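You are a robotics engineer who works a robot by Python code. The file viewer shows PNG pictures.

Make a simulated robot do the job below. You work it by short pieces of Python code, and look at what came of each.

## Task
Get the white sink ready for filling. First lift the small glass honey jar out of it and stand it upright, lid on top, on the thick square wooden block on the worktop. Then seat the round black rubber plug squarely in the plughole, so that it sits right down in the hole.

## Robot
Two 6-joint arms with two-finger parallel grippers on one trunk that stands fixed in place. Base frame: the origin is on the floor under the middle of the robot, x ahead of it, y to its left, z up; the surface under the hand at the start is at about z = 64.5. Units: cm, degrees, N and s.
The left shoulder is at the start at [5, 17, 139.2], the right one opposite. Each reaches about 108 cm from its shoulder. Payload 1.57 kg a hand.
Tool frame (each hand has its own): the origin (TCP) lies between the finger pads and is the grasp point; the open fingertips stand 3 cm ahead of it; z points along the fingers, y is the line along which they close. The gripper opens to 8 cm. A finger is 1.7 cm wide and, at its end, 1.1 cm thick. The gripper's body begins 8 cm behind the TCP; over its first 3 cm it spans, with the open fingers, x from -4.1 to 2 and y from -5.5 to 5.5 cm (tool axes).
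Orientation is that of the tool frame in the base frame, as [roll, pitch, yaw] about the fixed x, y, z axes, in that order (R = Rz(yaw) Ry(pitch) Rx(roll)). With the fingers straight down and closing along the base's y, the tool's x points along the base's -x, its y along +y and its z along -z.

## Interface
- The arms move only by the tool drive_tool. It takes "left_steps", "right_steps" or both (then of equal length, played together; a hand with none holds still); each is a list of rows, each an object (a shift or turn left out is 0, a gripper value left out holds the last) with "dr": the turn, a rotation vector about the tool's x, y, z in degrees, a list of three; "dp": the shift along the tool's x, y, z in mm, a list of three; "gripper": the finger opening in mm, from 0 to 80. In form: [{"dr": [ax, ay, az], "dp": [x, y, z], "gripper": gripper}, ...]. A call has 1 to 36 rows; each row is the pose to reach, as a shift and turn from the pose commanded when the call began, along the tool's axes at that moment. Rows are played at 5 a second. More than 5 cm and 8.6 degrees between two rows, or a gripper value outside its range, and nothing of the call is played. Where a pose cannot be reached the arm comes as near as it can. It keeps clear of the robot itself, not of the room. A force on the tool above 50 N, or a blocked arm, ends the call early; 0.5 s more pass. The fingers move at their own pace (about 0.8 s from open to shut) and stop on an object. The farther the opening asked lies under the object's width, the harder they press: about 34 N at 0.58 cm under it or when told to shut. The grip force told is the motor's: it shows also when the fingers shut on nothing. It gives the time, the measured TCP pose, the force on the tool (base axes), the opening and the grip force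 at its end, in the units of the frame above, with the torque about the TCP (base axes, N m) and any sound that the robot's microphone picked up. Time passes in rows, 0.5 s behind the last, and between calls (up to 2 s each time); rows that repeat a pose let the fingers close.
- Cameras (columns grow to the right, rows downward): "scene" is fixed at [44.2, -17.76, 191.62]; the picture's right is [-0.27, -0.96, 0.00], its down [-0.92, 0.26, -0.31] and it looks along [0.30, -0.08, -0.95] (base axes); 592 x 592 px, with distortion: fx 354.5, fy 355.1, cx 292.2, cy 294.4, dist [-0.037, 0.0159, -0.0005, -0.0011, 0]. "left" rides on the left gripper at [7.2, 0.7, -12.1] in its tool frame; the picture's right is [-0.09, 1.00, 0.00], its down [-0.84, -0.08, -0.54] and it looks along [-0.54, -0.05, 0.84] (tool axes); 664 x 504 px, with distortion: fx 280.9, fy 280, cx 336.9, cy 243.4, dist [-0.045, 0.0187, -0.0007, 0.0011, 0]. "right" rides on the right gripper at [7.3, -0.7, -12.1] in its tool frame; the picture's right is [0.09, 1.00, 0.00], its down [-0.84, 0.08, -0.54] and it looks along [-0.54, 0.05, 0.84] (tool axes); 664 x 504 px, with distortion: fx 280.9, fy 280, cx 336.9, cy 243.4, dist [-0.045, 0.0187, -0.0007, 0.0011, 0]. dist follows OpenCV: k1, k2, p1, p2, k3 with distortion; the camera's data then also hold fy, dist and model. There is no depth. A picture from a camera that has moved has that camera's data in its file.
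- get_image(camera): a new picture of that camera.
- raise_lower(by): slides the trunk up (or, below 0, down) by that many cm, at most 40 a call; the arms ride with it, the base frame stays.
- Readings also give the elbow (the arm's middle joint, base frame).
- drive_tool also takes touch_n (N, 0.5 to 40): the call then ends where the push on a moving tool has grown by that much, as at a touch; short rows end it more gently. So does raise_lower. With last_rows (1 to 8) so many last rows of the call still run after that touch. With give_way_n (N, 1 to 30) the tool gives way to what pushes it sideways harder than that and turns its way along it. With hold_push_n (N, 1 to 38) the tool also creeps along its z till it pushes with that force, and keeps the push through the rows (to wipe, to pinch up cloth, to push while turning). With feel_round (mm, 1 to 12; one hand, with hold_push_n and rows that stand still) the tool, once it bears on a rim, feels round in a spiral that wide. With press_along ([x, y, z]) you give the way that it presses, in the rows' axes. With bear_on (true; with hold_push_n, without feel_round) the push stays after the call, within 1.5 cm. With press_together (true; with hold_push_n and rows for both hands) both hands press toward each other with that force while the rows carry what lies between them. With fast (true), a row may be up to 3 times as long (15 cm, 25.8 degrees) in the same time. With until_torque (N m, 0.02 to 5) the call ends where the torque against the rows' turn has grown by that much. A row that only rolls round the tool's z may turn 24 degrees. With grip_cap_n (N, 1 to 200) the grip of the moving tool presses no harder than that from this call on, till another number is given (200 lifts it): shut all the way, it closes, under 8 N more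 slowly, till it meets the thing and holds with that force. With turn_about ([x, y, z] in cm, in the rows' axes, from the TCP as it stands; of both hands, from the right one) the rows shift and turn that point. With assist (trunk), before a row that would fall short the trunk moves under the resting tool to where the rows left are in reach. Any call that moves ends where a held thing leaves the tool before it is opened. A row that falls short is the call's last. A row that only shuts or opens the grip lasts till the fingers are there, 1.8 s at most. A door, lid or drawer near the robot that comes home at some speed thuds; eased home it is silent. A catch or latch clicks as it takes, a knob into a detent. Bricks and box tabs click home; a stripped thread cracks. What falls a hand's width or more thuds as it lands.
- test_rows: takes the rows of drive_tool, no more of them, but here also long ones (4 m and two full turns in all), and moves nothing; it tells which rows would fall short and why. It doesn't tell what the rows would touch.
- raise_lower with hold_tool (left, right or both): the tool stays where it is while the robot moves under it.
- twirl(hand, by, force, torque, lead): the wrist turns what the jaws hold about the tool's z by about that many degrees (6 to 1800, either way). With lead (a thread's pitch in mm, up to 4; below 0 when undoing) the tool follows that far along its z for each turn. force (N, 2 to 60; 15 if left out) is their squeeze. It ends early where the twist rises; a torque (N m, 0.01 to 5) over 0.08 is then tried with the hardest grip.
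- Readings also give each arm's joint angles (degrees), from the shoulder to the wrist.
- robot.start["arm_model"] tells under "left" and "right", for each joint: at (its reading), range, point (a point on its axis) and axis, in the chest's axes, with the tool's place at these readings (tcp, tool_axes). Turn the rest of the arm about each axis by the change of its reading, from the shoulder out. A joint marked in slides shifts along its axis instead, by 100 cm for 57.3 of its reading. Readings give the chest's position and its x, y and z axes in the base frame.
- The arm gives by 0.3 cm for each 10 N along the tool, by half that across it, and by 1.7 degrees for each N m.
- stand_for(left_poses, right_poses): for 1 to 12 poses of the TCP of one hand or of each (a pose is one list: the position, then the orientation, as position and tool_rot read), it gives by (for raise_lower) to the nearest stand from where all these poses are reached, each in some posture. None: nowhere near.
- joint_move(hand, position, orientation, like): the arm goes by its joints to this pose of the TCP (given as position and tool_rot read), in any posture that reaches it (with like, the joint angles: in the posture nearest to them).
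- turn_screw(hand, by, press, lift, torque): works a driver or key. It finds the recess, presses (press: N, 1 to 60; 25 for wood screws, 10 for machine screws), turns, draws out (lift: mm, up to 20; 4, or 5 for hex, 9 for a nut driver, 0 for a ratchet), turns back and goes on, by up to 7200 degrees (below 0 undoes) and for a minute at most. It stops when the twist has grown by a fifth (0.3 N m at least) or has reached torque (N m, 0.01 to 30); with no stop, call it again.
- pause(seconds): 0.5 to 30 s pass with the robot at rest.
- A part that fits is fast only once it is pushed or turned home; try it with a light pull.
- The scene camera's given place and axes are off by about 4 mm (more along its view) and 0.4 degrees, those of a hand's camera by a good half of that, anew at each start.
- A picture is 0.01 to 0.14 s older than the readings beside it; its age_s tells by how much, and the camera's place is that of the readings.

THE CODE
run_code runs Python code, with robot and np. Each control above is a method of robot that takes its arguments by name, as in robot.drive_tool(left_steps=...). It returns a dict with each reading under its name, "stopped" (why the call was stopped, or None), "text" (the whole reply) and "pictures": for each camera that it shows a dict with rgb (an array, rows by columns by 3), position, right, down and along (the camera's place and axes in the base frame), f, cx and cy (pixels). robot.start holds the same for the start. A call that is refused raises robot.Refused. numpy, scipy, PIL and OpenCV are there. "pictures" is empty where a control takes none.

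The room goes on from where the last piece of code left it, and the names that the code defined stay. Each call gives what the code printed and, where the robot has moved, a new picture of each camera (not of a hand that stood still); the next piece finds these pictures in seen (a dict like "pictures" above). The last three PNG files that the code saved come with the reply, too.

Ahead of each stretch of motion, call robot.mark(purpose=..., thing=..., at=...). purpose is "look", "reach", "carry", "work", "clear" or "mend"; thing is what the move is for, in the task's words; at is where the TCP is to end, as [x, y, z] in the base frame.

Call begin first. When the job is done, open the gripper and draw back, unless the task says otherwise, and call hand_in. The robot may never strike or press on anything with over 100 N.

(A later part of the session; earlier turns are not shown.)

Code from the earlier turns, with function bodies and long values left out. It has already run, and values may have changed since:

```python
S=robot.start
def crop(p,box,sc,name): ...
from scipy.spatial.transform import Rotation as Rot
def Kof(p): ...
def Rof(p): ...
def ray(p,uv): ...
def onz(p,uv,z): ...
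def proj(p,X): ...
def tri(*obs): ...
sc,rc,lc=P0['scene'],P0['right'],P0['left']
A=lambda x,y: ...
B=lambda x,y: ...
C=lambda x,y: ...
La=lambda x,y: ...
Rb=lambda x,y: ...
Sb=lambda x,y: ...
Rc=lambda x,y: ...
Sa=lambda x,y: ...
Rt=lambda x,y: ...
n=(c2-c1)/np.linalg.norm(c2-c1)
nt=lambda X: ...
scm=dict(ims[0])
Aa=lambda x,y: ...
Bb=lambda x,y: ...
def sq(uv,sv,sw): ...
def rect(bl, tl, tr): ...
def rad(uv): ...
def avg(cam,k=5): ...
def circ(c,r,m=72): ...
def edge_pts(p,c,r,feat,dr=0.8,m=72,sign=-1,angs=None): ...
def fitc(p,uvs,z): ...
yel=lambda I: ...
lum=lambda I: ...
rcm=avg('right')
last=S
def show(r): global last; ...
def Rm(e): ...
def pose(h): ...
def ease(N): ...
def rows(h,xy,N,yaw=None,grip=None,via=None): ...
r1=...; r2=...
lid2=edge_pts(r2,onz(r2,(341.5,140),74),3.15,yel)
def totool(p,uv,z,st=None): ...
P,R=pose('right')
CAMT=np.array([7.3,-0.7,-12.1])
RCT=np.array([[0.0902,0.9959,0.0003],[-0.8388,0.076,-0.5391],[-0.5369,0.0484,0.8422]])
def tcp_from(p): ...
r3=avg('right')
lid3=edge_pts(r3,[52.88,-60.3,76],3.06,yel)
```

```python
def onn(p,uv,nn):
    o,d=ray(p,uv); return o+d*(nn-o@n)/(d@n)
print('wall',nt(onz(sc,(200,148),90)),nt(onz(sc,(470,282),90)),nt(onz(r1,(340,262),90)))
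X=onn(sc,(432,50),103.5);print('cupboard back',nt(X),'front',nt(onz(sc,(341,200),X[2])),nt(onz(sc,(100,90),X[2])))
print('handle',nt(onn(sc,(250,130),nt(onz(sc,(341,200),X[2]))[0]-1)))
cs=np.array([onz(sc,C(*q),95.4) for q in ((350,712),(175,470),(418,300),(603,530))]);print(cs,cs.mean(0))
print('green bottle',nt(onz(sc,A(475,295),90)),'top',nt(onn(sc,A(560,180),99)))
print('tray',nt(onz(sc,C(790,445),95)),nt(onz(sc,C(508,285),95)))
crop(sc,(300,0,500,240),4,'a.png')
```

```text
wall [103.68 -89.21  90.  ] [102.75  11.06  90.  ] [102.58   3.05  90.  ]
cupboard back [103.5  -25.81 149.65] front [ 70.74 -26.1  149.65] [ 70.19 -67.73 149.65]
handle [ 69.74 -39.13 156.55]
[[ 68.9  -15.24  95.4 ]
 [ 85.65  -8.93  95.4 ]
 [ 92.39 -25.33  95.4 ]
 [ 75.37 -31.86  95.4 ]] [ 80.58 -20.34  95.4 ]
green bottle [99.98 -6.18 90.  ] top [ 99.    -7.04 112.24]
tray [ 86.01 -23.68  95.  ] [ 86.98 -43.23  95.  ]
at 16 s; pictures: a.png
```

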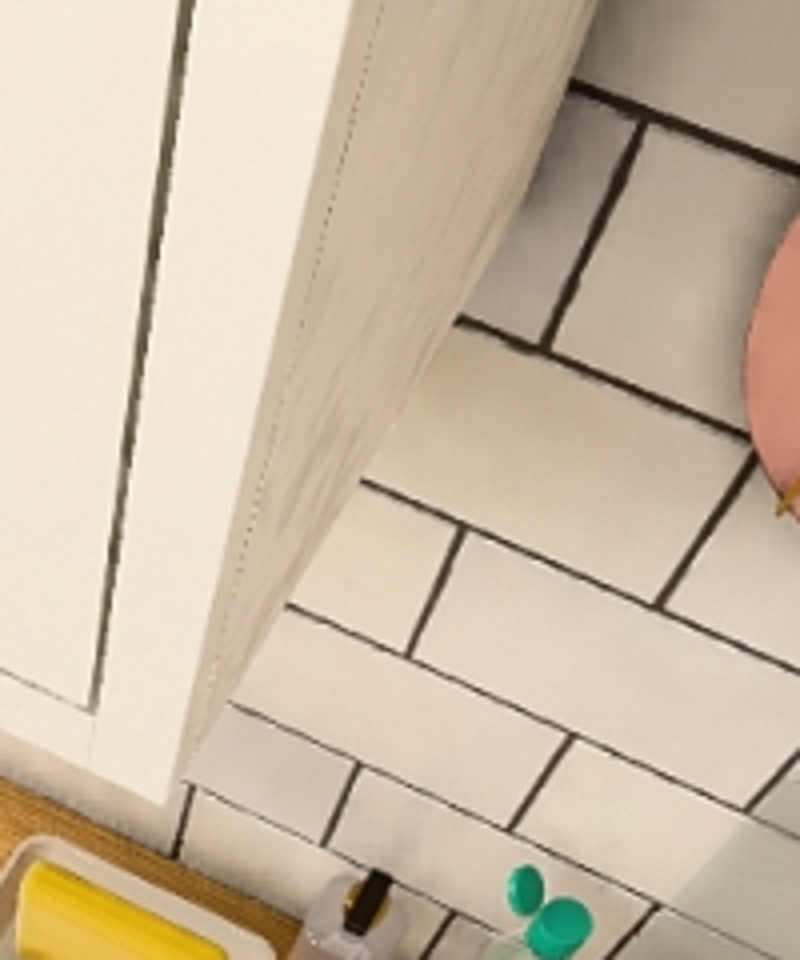

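```python
rj0=avg('right',3)
robot.mark(purpose='carry',thing='small glass honey jar',at=[80.3,-20.4,102.5])
show(robot.raise_lower(by=34))
rj1=avg('right')
if not last['stopped'] and last['right_opening']>6:
    rr=rows('right',[80.3,-20.4],16,yaw=160)
    tr=robot.test_rows(right_steps=rr); print(tr['text'])
    if 'short' not in tr['text']:
        show(robot.drive_tool(right_steps=rr))
crop(rj1,(0,0,664,504),1.5,'a.png')
```

```text
time_s: 17.9
left_position: [53.91, 16.99, 82.77]
left_tool_rot: [179.9, -0.1, -179.9]
left_wrist_force: [-0.1, -0.2, -0.7]
left_ft_torque: [-0.01, 0.03, 0.0]
left_opening: 8.01
left_finger_force: 0.1
left_joint angles: [-0.1, 0.0, 2.5, 2.5, -0.1, -90.0, 0.1]
left_elbow: [43.88, 16.84, 104.82]
right_position: [53.06, -60.15, 82.61]
right_tool_rot: [179.8, -0.1, 135.1]
right_wrist_force: [-0.1, -0.5, -0.2]
right_ft_torque: [-0.01, -0.01, 0.0]
right_opening: 5.45
right_finger_force: 0.0
right_joint angles: [42.2, 0.0, 7.0, 7.0, 0.3, -90.1, 2.7]
right_elbow: [45.41, -53.48, 104.94]
trunk travel left (down, up): [-55.5, 41.5]
chest position: [0.13, -0.07, 104.93]
chest axes: [[1.0, 0.0, -0.0016], [0.0, 1.0, 0.0009], [0.0016, -0.0009, 1.0]]
stopped: the held thing left the tool; the commanded pose is now the measured one
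at 18 s; pictures: scene, right, left, a.png
```

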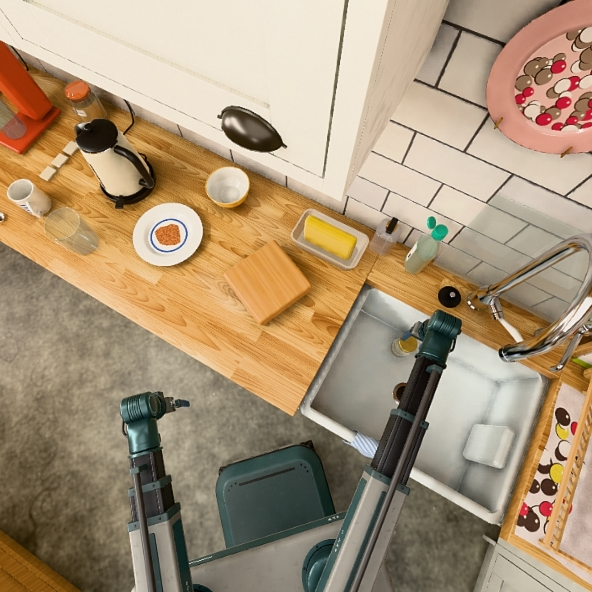

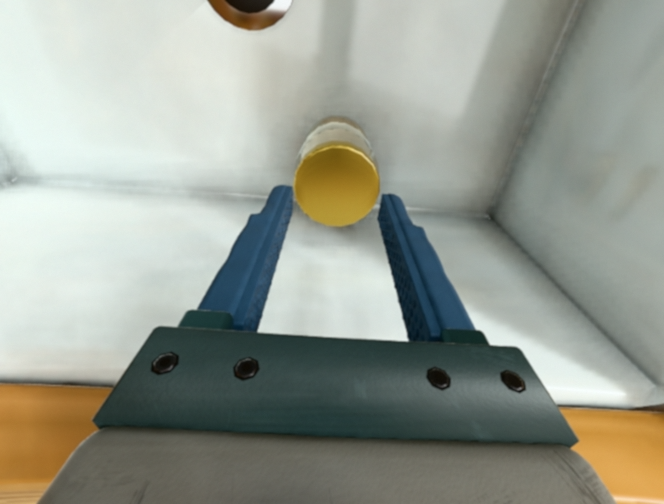

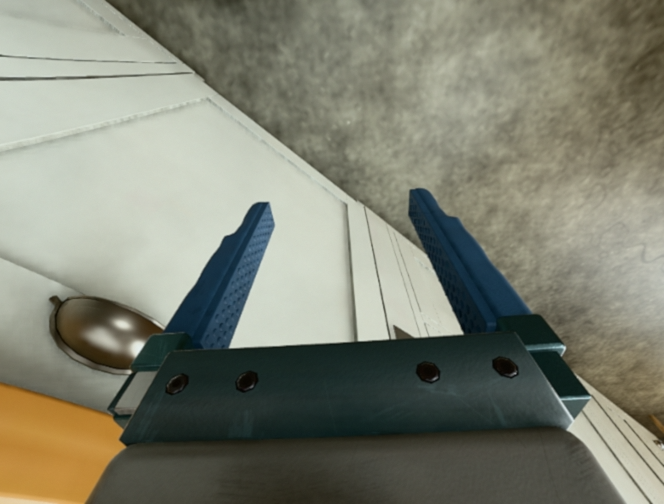

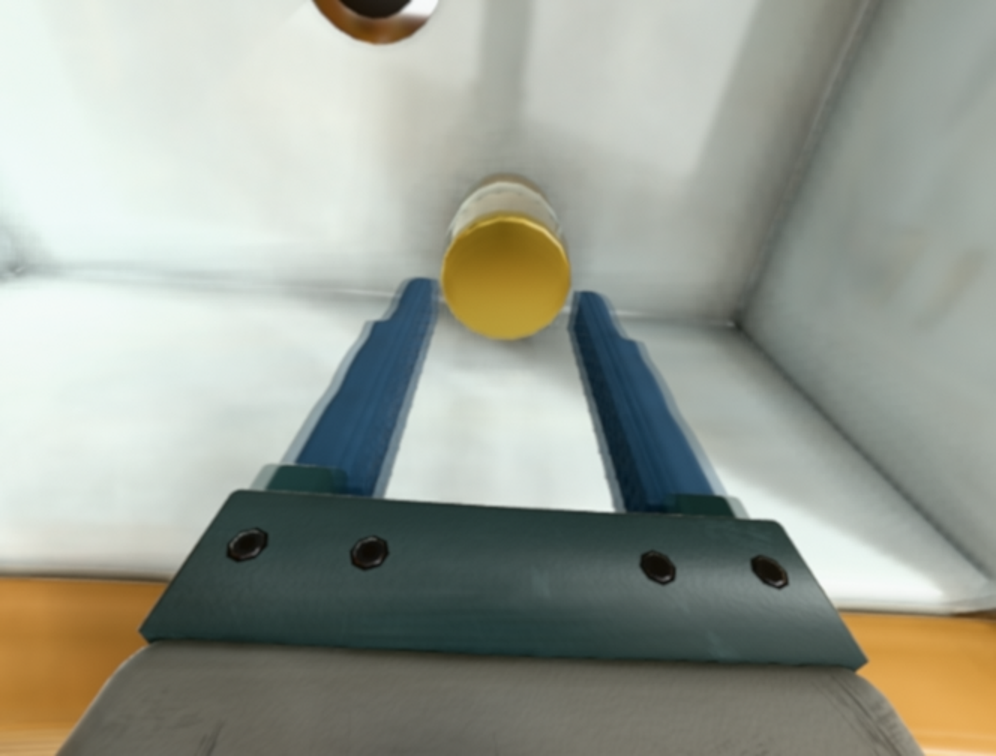

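```python
r4=avg('right'); print(tcp_from(r4))
lid4=edge_pts(r4,[52.95,-60.2,76.3],3.04,yel); print(fitc(r4,lid4,76.3),fitc(r3,lid3,76.3))
crop(rj0,(220,110,460,350),4.5,'a.png')
crop(r3,(270,105,405,255),7,'b.png')
crop(r4,(270,100,405,240),7,'c.png')
print(robot.get_image(camera='right')['text'])
```

```text
(array([ 53.1 , -60.3 ,  82.96]), array([179.59,  -0.05, 135.21]))
(array([ 53.06, -60.26,   3.02]), np.float64(0.0255132939656173)) (array([ 52.99, -60.19,   3.04]), np.float64(0.0205453518141967))
taken
at 19 s; pictures: a.png, b.png, c.png
```

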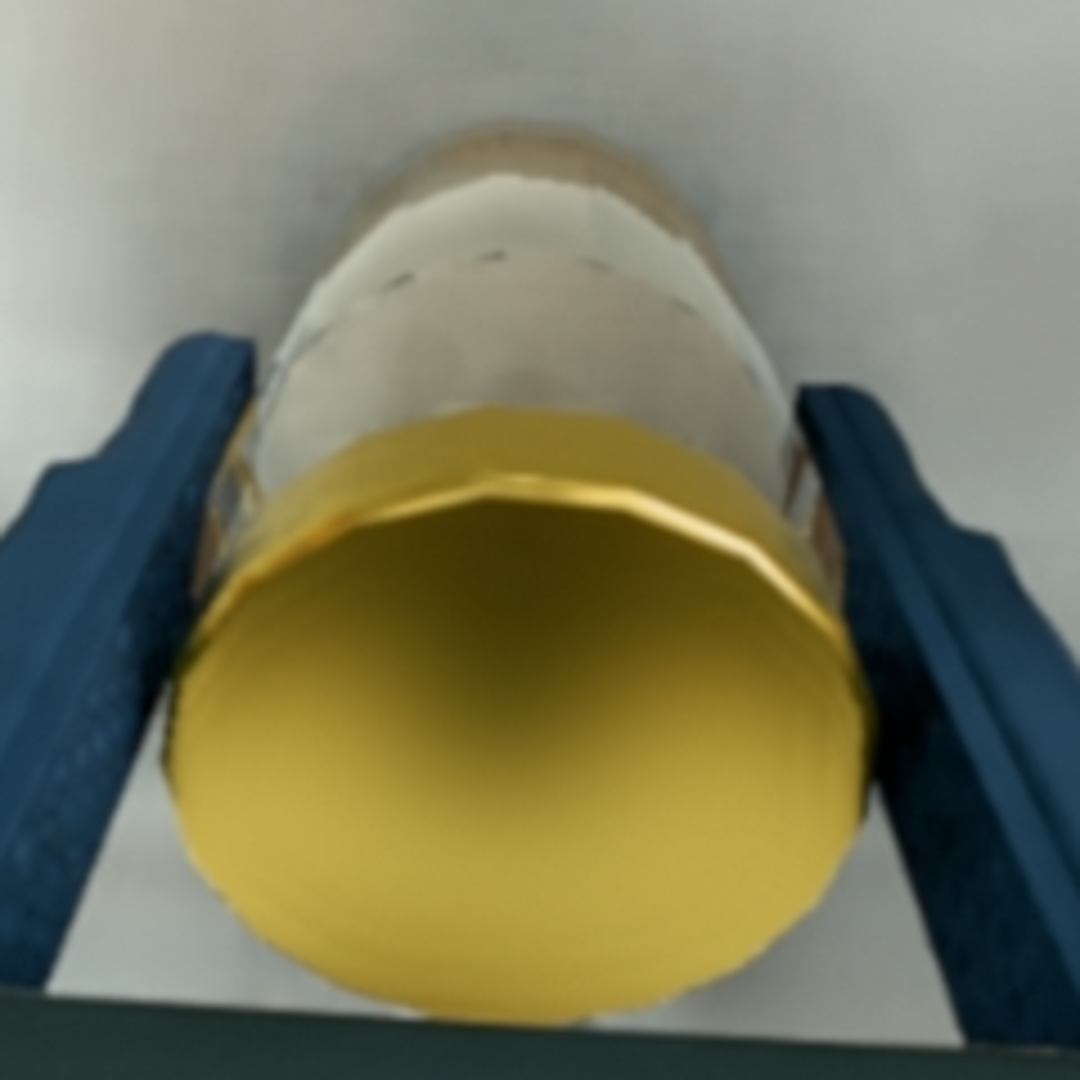

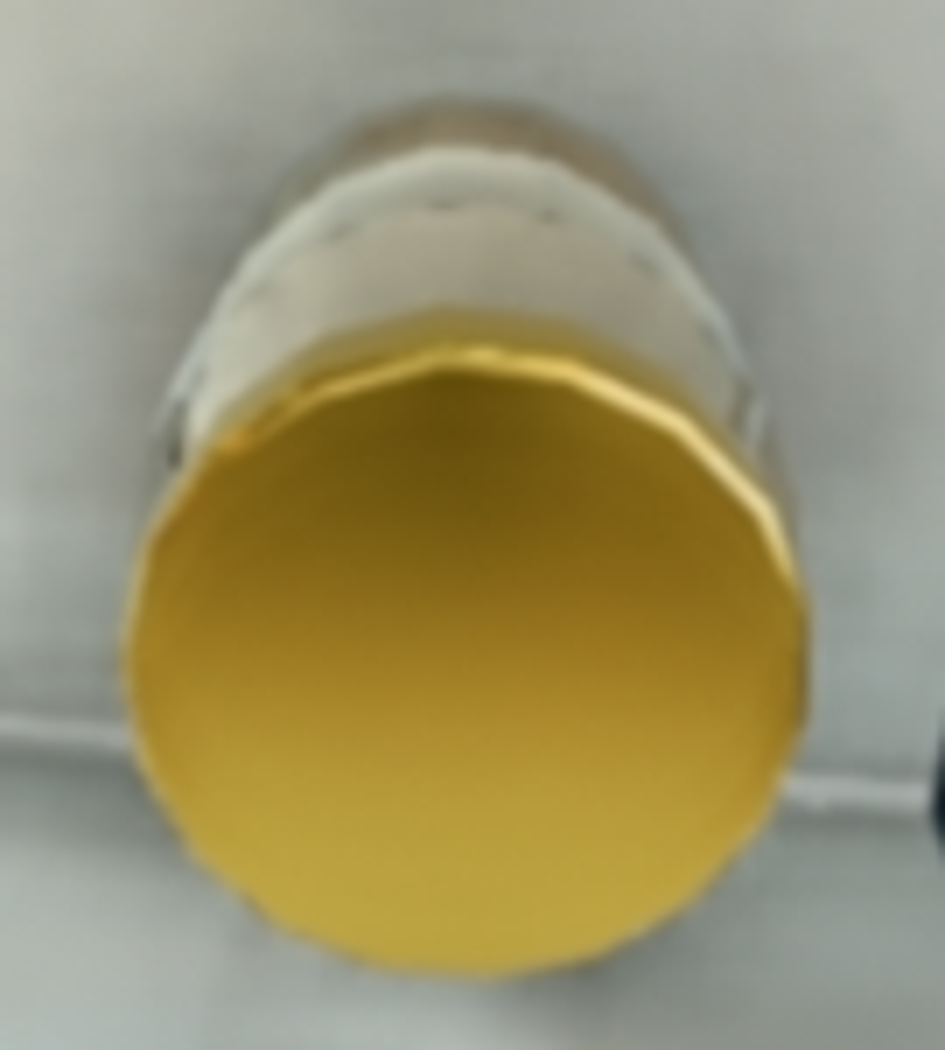

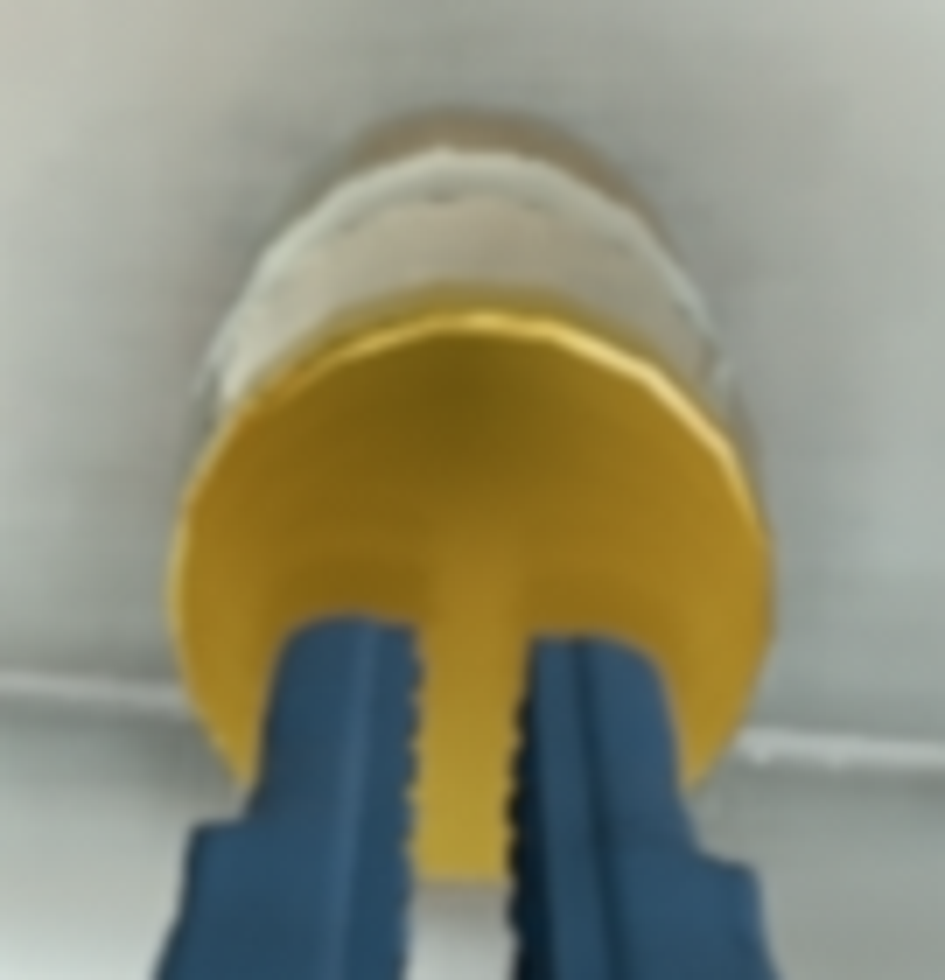

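```python
Ja=lambda x,y:(220+x/4.5-.5,110+y/4.5-.5)
Jb=lambda x,y:(270+x/7-.5,105+y/7-.5)
Jc=lambda x,y:(270+x/7-.5,100+y/7-.5)
Jd=lambda x,y:(290+x/8-.5,80+y/8-.5)
jc=np.array([53.0,-60.2,0])
print(tcp_from(rj0))
for nm,a,b,c,d in (('brown',(525,122),(465,97),(467,108),(410,125)),('band',(520,175),(465,148),(467,148),(410,142)),('dash',(520,256),(465,205),(467,195),(410,170)),('lid low',(520,408),(465,310),(467,285),None),('lid top',(520,490),(465,358),(467,322),(410,238))):
    obs=[(rj0,Ja(*a)),(r3,Jb(*b)),(r4,Jc(*c))]+([(r2,Jd(*d))] if d else [])
    X,e=tri(*obs); print(nm,X,'r',np.linalg.norm((X-jc)[:2]).round(2),e)
def sil(p,uv,c=jc):
    o,d=ray(p,uv); s=-((o-c)[:2]@d[:2])/(d[:2]@d[:2]); X=o+s*d; return round(np.linalg.norm((X-c)[:2]),2),round(X[2],1)
for q in ((310,300),(275,365),(250,400),(210,490),(192,590),(165,740),(745,320),(795,420),(830,500),(845,560),(878,760)): print(q,sil(rj0,Ja(*q)))
for q in ((215,320),(160,420),(140,500),(125,650),(740,350),(775,440),(800,530),(810,650)): print(q,sil(r3,Jb(*q)))
def enh(p,box,s,name,lo,hi):
    g=dict(p); g['rgb']=np.clip((p['rgb']-lo)/(hi-lo),0,1)*255; crop(g,box,s,name)
enh(rj0,(240,120,440,290),5.5,'a.png',60,200)
enh(r3,(270,105,405,255),7,'b.png',100,200)
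enh(scm,(380,322,430,368),18,'c.png',90,210)
```

```text
(array([ 53.14, -60.27,  72.19]), array([179.79,  -0.07, 135.2 ]))
brown [ 50.43 -58.11  65.75] r 3.31 [0.06, 0.03, 0.13, 0.09]
band [ 50.42 -58.14  68.9 ] r 3.3 [0.1, 0.08, 0.15, 0.12]
dash [ 50.48 -58.19  71.72] r 3.22 [0.07, 0.06, 0.13, 0.12]
lid low [ 50.91 -58.53  74.08] r 2.68 [0.03, 0.06, 0.05]
lid top [ 50.72 -58.41  76.21] r 2.9 [0.06, 0.06, 0.15, 0.14]
(310, 300) (np.float64(3.28), np.float64(67.8))
(275, 365) (np.float64(3.36), np.float64(70.3))
(250, 400) (np.float64(3.45), np.float64(71.5))
(210, 490) (np.float64(3.44), np.float64(73.6))
(192, 590) (np.float64(3.24), np.float64(75.1))
(165, 740) (np.float64(3.0), np.float64(76.9))
(745, 320) (np.float64(3.18), np.float64(68.4))
(795, 420) (np.float64(3.25), np.float64(71.7))
(830, 500) (np.float64(3.25), np.float64(73.6))
(845, 560) (np.float64(3.16), np.float64(74.6))
(878, 760) (np.float64(2.82), np.float64(77.0))
(215, 320) (np.float64(3.22), np.float64(69.2))
(160, 420) (np.float64(3.34), np.float64(73.4))
(140, 500) (np.float64(3.23), np.float64(75.4))
(125, 650) (np.float64(2.9), np.float64(78.1))
(740, 350) (np.float64(3.32), np.float64(71.0))
(775, 440) (np.float64(3.27), np.float64(74.0))
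(800, 530) (np.float64(3.16), np.float64(76.2))
(810, 650) (np.float64(2.88), np.float64(78.2))
at 19 s; pictures: a.png, b.png, c.png
```

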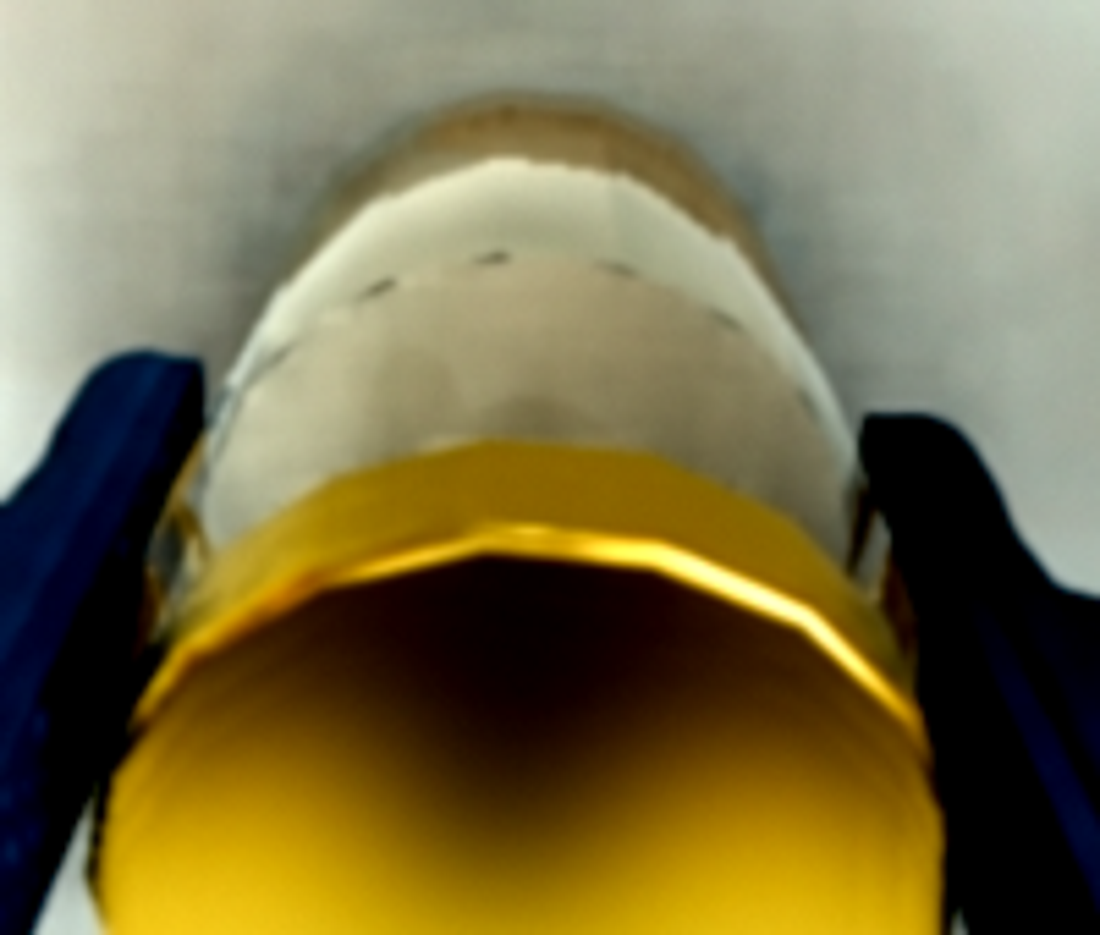

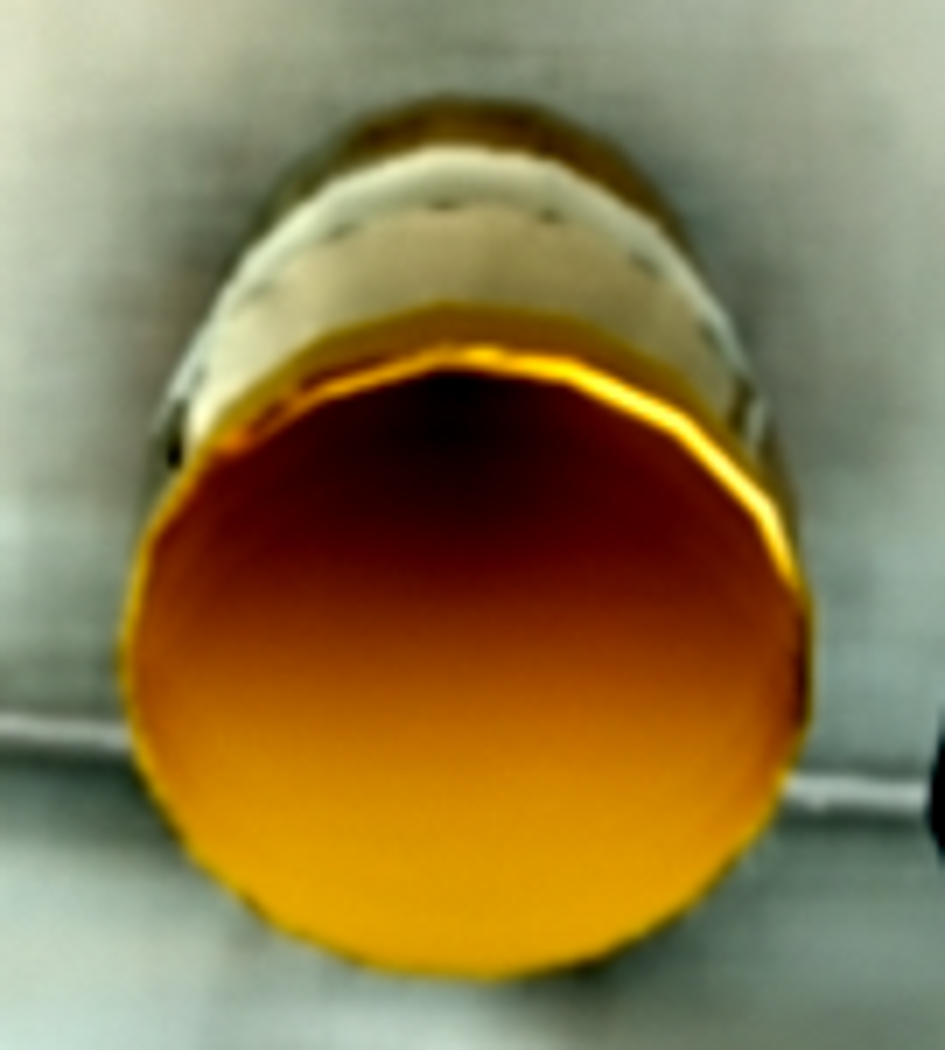

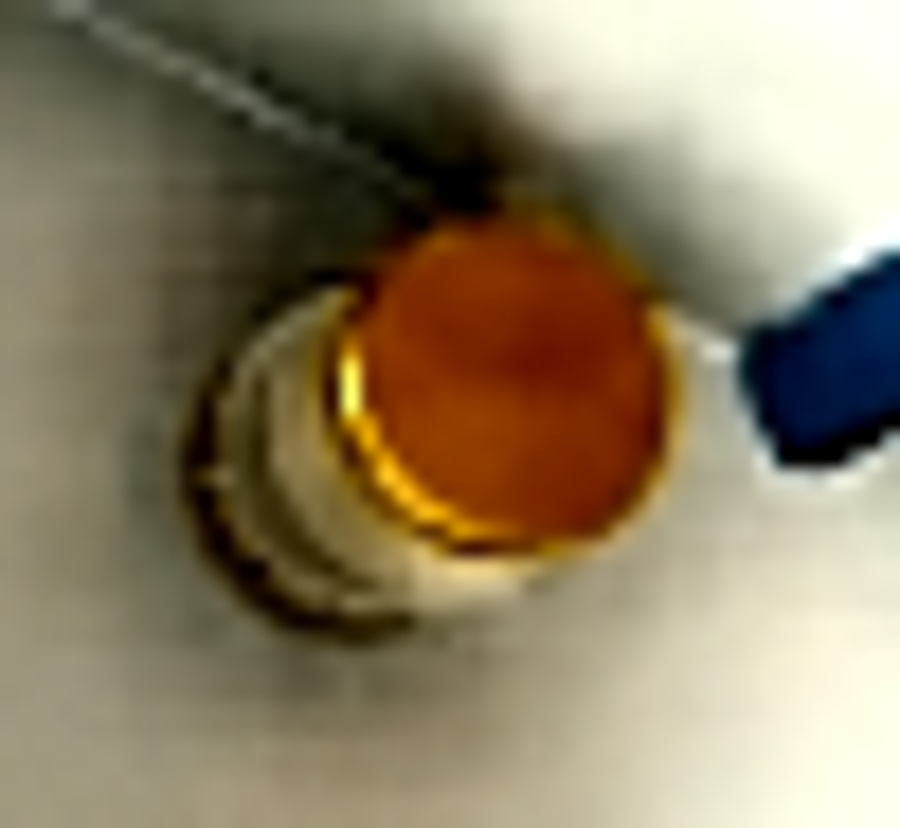

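```python
robot.mark(purpose='mend',thing='small glass honey jar',at=[53.0,-60.2,71.4])
def brief(r):
    global last
    last=r
    print('\n'.join(l for l in r['text'].split('\n') if not l.startswith(('left','chest','right_elbow','right joints'))));print('--'); return r
brief(robot.drive_tool(right_steps=[{'gripper':80}],grip_cap_n=200))
r5=avg('right',3); T5=tcp_from(r5); l5=fitc(r5,edge_pts(r5,[53,-60.2,76.3],3.04,yel),76.3); print(T5,l5)
if last['right_opening']>7.8 and np.linalg.norm(T5[0][:2]-l5[0][:2])<0.3:
    brief(robot.raise_lower(by=71.4-T5[0][2]))
    if not last['stopped']:
        brief(robot.drive_tool(right_steps=[{'gripper':55}]*4))
```

```text
time_s: 20.7
right_position: [52.88, -60.12, 82.82]
right_tool_rot: [179.5, -0.2, 135.1]
right_wrist_force: [0.1, 0.3, 0.6]
right_mean force: [-0.08, 0.18, -0.09]
right_ft_torque: [-0.01, 0.02, -0.01]
right_opening: 8.01
right_finger_force: 0.1
right_joint angles: [42.2, 0.0, 7.0, 7.0, 0.5, -90.2, 2.7]
trunk travel left (down, up): [-55.5, 41.5]
--
(array([ 53.15, -60.24,  82.97]), array([179.49,  -0.09, 135.22])) (array([ 53.09, -60.27,   3.03]), np.float64(0.020311201660693667))
time_s: 22.6
right_position: [52.85, -60.13, 71.26]
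right_tool_rot: [179.5, -0.2, 135.1]
right_wrist_force: [0.1, 0.7, -0.3]
right_ft_torque: [-0.04, 0.01, 0.03]
right_opening: 8.01
right_finger_force: 0.2
right_joint angles: [42.3, 0.0, 7.0, 7.0, 0.5, -90.2, 2.6]
trunk travel left (down, up): [-43.9, 53.1]
--
time_s: 24.1
right_position: [52.91, -60.13, 71.28]
right_tool_rot: [180.0, -0.2, 135.1]
right_wrist_force: [-0.1, -0.5, 0.4]
right_mean force: [-0.03, -0.05, 0.05]
right_ft_torque: [-0.01, 0.01, 0.04]
right_opening: 6.69
right_finger_force: 34.6
right_joint angles: [42.1, 0.0, 7.0, 7.0, 0.1, -90.0, 2.8]
trunk travel left (down, up): [-43.9, 53.1]
--
at 24 s; pictures: scene, right, left
```

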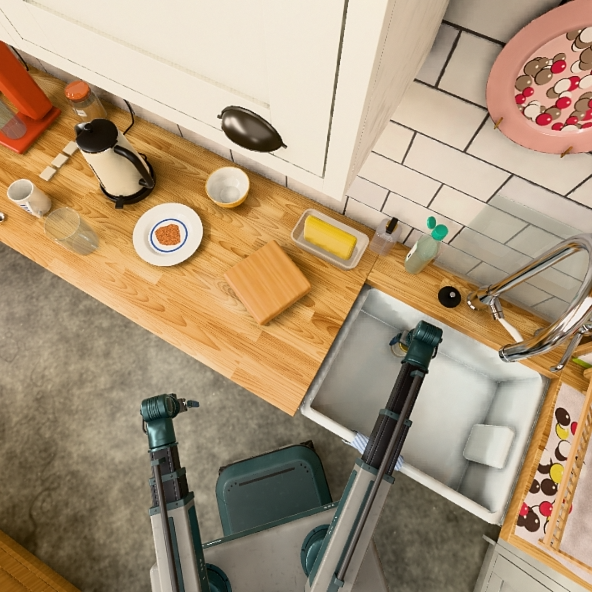

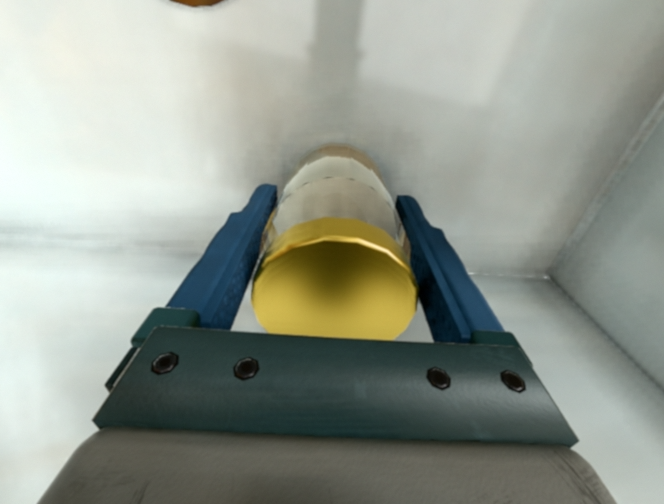

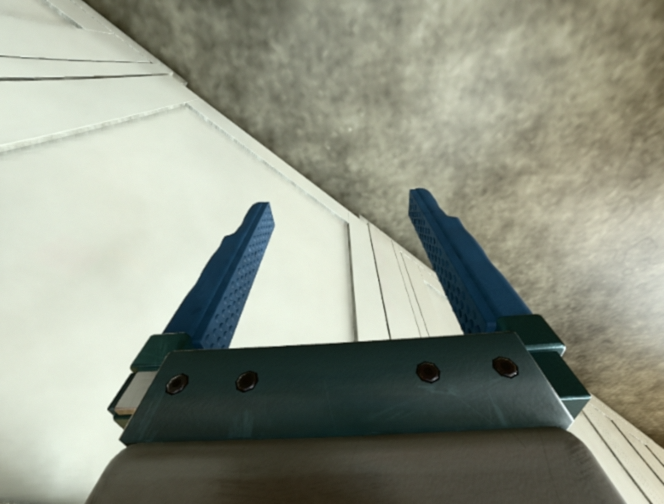

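```python
rg0=avg('right',3); print(tcp_from(rg0))
robot.mark(purpose='carry',thing='small glass honey jar',at=[80.3,-20.4,101.5])
brief(robot.raise_lower(by=1.5))
rg1=avg('right',3); print(tcp_from(rg1))
def lidrow(p):
    I=np.asarray(p['rgb'],float); y=((I[...,0]-I[...,2])/(I.sum(2)+1))[170:300,325:345].mean(1); i=np.argmax(y>0.25); return 170+i-(y[i]-0.25)/(y[i]-y[i-1])
print(lidrow(rg0),lidrow(rg1))
```

```text
(array([ 53.11, -60.22,  71.38]), array([179.92,   0.1 , 135.21]))
time_s: 25.0
right_position: [52.92, -60.22, 72.84]
right_tool_rot: [179.9, -0.3, 135.1]
right_wrist_force: [0.0, -0.4, -2.9]
right_ft_torque: [0.0, 0.02, 0.0]
right_opening: 6.69
right_finger_force: 34.1
right_joint angles: [42.1, 0.0, 7.0, 7.0, 0.1, -90.1, 2.8]
trunk travel left (down, up): [-45.4, 51.6]
--
(array([ 53.04, -60.39,  72.97]), array([179.94,   0.02, 135.29]))
217.98663882250173 218.3069301562706
at 25 s; pictures: scene, right, left
```

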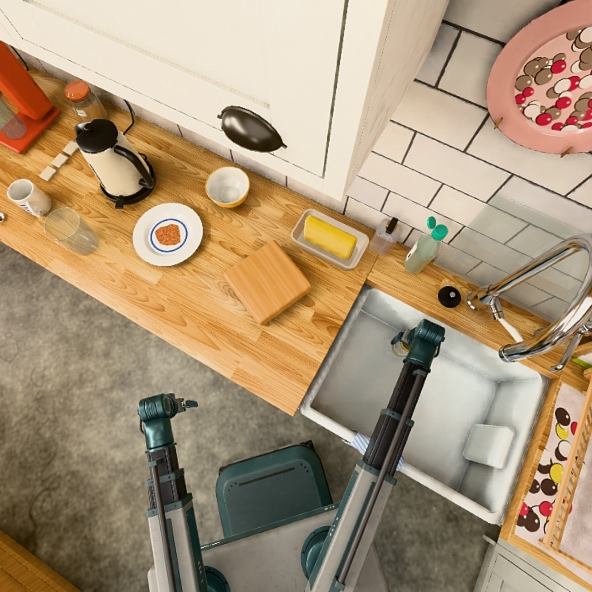

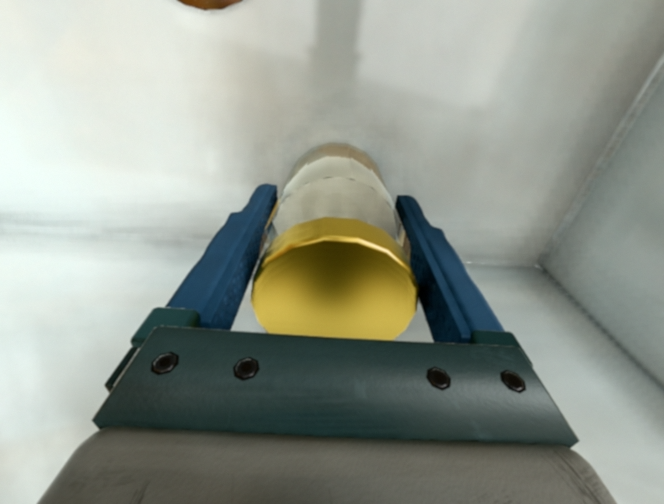

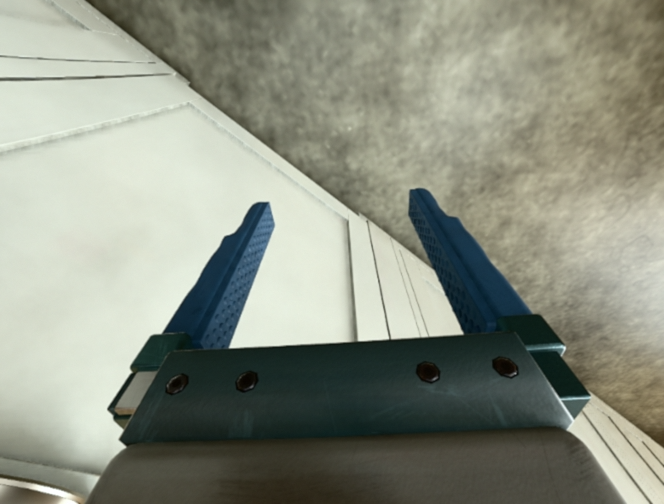

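```python
chk=avg('right',2); print(lidrow(chk))
if abs(lidrow(chk)-218.3)<1.5:
    brief(robot.raise_lower(by=32.3))
    rg2=avg('right',3); print(tcp_from(rg2),lidrow(rg2))
    if not last['stopped'] and last['right_opening']>6.5 and abs(lidrow(rg2)-218.3)<3:
        rr=rows('right',[80.3,-20.4],18,yaw=160)
        tr=robot.test_rows(right_steps=rr); print(tr['text'])
        if 'short' not in tr['text']:
            brief(robot.drive_tool(right_steps=rr))
            rg3=avg('right',3); print(tcp_from(rg3),lidrow(rg3))
```

```text
218.31572133412374
time_s: 29.0
right_position: [52.92, -60.32, 105.2]
right_tool_rot: [179.9, -0.3, 135.1]
right_wrist_force: [0.5, 0.9, -4.9]
right_ft_torque: [0.07, 0.03, 0.0]
right_opening: 6.69
right_finger_force: 34.0
right_joint angles: [42.1, 0.0, 7.0, 7.0, 0.1, -90.1, 2.8]
trunk travel left (down, up): [-77.7, 19.3]
--
(array([ 53.07, -60.51, 105.16]), array([179.93,   0.14, 135.22])) 218.49847031244735
right hand would fall short: row 14, 15, 16, 17, 18 (row 14: the arm can't take that pose from this posture; short by 3.2 cm and 2.0 degrees; no clear posture reaches the last pose from here; with assist the robot looks for a place from which the rows are in reach)
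at 29 s; pictures: scene, right, left
```

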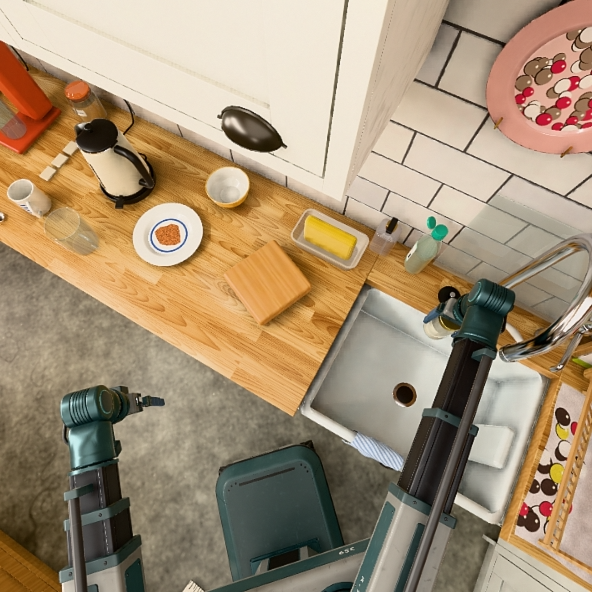

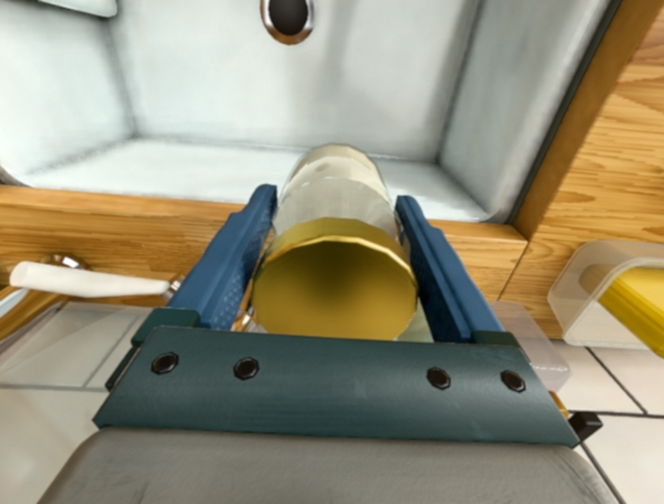

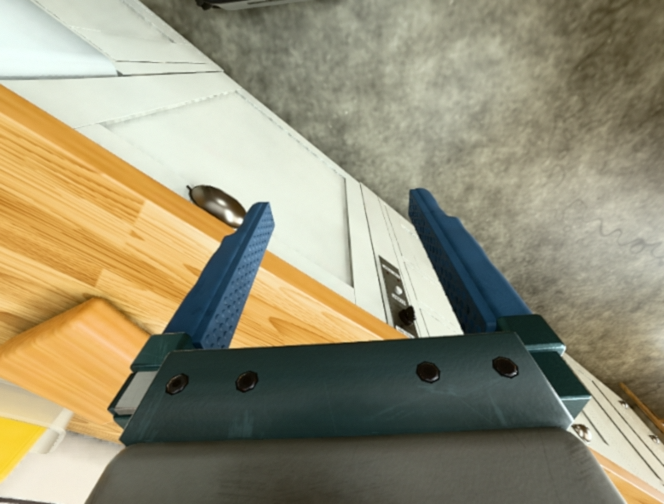

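```python
import re
RCT=Rot.from_matrix(Rm(S['right_tool_rot']).inv().apply(Rof(rc))).as_matrix(); print(RCT.round(4).tolist(),tcp_from(rg2))
def short(dp,dr=(0,0,0)):
    tx=robot.test_rows(right_steps=[{'dp':list(map(float,dp)),'dr':list(map(float,dr))}])['text']
    m=re.search(r'short by ([\d.]+) cm and ([\d.]+)',tx); return (float(m[1]),float(m[2])) if m else 0
print(rr[-1])
for dz in (-20,-10,-6,-4,-2,0,2,4,10,20):
    print(dz,short([0,0,dz]),short([rr[-1]['dp'][0],rr[-1]['dp'][1],dz],[0,0,-25]),short([200,0,dz]),short([-200,0,dz]),short([100,-400,dz]))
```

```text
[[0.0924, 0.9957, 0.0009], [-0.8362, 0.0781, -0.5429], [-0.5407, 0.0494, 0.8398]] (array([ 53.02, -60.49, 105.13]), array([179.91,  -0.12, 135.09]))
{'dp': [87.83927935034069, 476.03537149781164, 1.290769597257522], 'dr': [0.16360897203809263, -0.27353409056948497, -24.900198190657562]}
-20 (2.0, 0.0) (44.8, 23.0) (18.1, 0.0) (18.1, 0.0) (37.8, 0.0)
-10 (1.0, 0.0) (43.6, 23.0) (17.0, 0.0) (17.0, 0.0) (34.3, 0.0)
-6 (0.6, 0.0) (41.2, 21.0) (15.0, 0.0) (15.0, 0.0) (5.7, 0.0)
-4 (0.4, 0.0) (40.0, 21.0) (13.0, 0.0) (13.0, 0.0) 0
-2 0 (13.4, 7.0) 0 0 0
0 0 0 0 0 (20.6, 0.0)
2 0 0 (2.8, 0.0) (3.2, 0.0) (22.8, 0.0)
4 (0.4, 0.0) 0 (9.0, 0.0) (9.0, 0.0) (26.2, 0.0)
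10 (1.0, 0.0) (32.7, 17.0) (14.0, 0.0) (14.0, 0.0) (31.1, 0.0)
20 (2.0, 0.0) (38.6, 21.0) (17.1, 0.0) (17.1, 0.0) (35.5, 0.0)
at 29 s; pictures: scene
```

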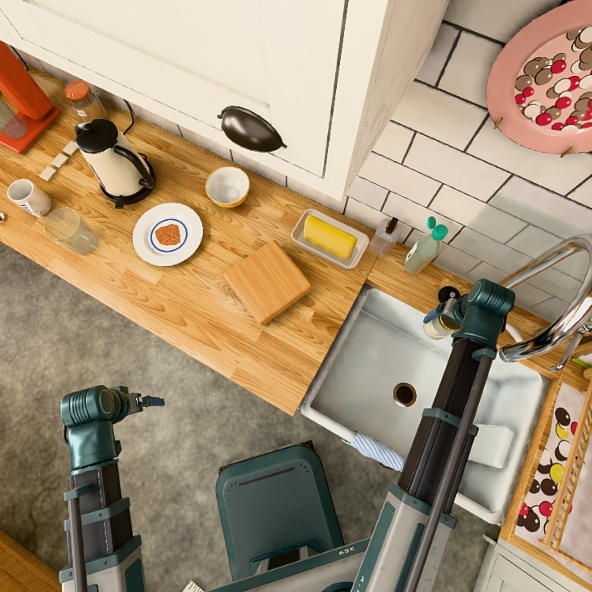

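```python
def add_dz(rr,dz):
    L=np.linalg.norm(rr[-1]['dp'][:2]); e=np.array(rr[-1]['dp'][:2])/max(L,1e-6)
    return [dict(r,dp=[r['dp'][0],r['dp'][1],float(dz*(np.array(r['dp'][:2])@e)/max(L,1e-6))]) for r in rr]
def ok(rr): return 'short' not in robot.test_rows(right_steps=rr)['text']
rz=[dict(r,dr=[0,0,r['dr'][2]]) for r in rr]
for dz in np.arange(-1,6.1,0.5):
    print(dz,ok(add_dz(rr,dz)),ok(add_dz(rz,dz)))
```

```text
-1.0 False False
-0.5 False False
0.0 False False
0.5 False False
1.0 False False
1.5 False False
2.0 False False
2.5 False False
3.0 False False
3.5 True True
4.0 True True
4.5 True True
5.0 True True
5.5 True True
6.0 False False
at 29 s; pictures: scene
```

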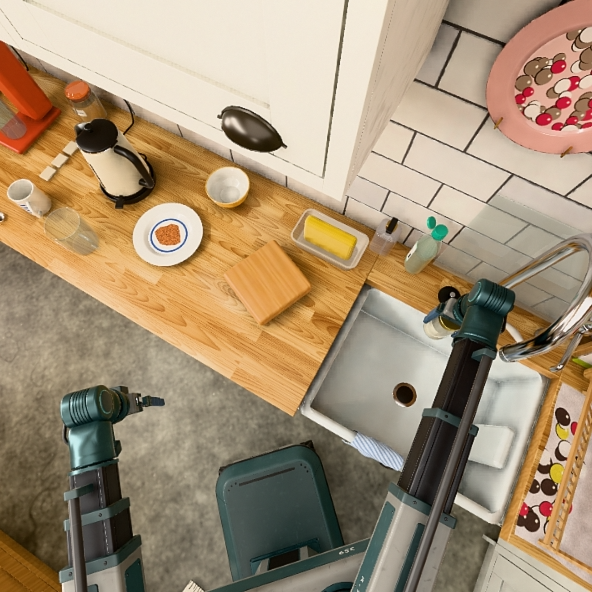

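```python
def rows2(p,Rc,xy,N,yaw=None,grip=None,via=None,rot=None):
    d=np.array([xy[0]-p[0],xy[1]-p[1],0.])
    Rt_=Rc if (yaw is None and rot is None) else (Rm([180,0,yaw]) if rot is None else rot)
    rv=(Rc.inv()*Rt_).as_rotvec(degrees=True); out=[]
    for s in ease(N):
        q=s*d if via is None else 2*s*(1-s)*np.array([via[0]-p[0],via[1]-p[1],0.])+s*s*d
        row={'dp':(Rc.inv().apply(q)*10).tolist(),'dr':(rv*s).tolist()}
        if grip is not None: row['gripper']=grip
        out.append(row)
    return out
rr=add_dz(rows2([53.0,-60.4],Rm([179.55,-0.2,135.1]),[80.3,-20.4],18,yaw=160),4.5)
print(ok(rr))
if ok(rr):
    brief(robot.drive_tool(right_steps=rr))
    rg3=avg('right',3); print(tcp_from(rg3),lidrow(rg3))
    lg3=avg('left',3); crop(lg3,(0,0,664,504),1,'a.png')
```

```text
True
time_s: 32.8
right_position: [79.3, -21.5, 105.16]
right_tool_rot: [179.7, 0.1, 159.3]
right_wrist_force: [-0.8, -0.1, -3.5]
right_ft_torque: [0.01, -0.01, 0.01]
right_opening: 6.69
right_finger_force: 33.9
right_joint angles: [3.6, 0.0, 9.8, 9.8, 0.1, -89.8, 17.2]
right hand out of reach, approached as far as the arm can: row 17 (row 17: the arm can't take that pose from this posture; short by 1.2 cm and 1.0 degrees)
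trunk travel left (down, up): [-77.7, 19.3]
--
(array([ 79.42, -21.51, 105.12]), array([179.86,  -0.05, 159.26])) 217.26751507438135
at 33 s; pictures: scene, right, a.png
```

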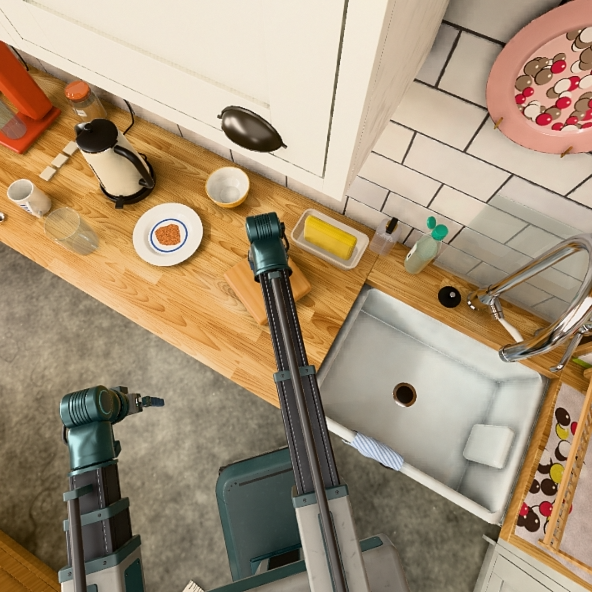

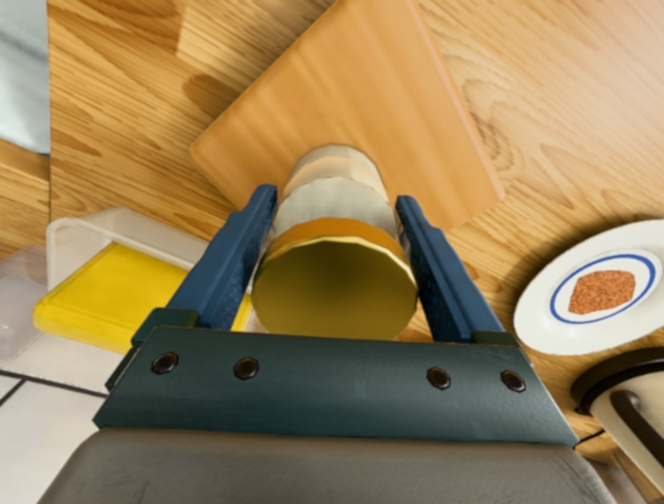

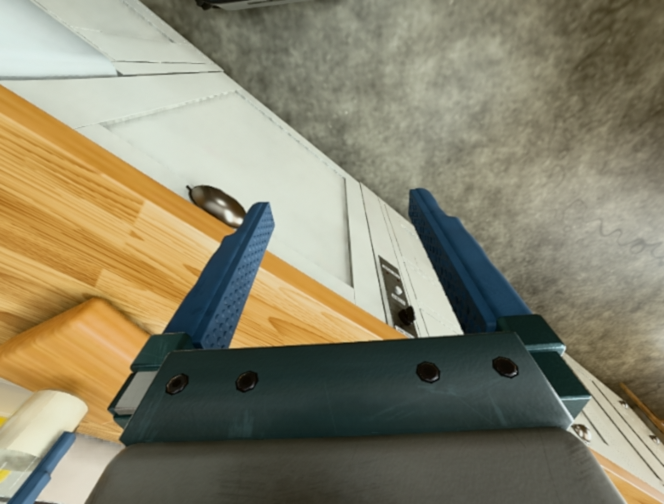

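```python
robot.mark(purpose='carry',thing='small glass honey jar',at=[79.4,-21.5,101.5])
brief(robot.raise_lower(by=-4.4,touch_n=3))
rg4=avg('right',3); print(tcp_from(rg4),lidrow(rg4))
lg4=avg('left',3); crop(lg4,(0,290,200,504),4,'a.png')
```

```text
time_s: 35.1
right_position: [79.39, -21.61, 102.87]
right_tool_rot: [179.8, 0.1, 159.3]
right_wrist_force: [-0.9, 0.1, -3.6]
right_ft_torque: [0.0, -0.03, -0.03]
right_opening: 6.69
right_finger_force: 34.2
right_joint angles: [3.5, 0.0, 9.8, 9.8, 0.1, -89.8, 17.3]
trunk travel left (down, up): [-75.5, 21.5]
stopped: the force on the tool changed by as much as was asked; the commanded pose is now the measured one
--
(array([ 79.46, -21.54, 102.81]), array([179.9 ,  -0.01, 159.17])) 217.78355409988
at 35 s; pictures: scene, right, left, a.png
```

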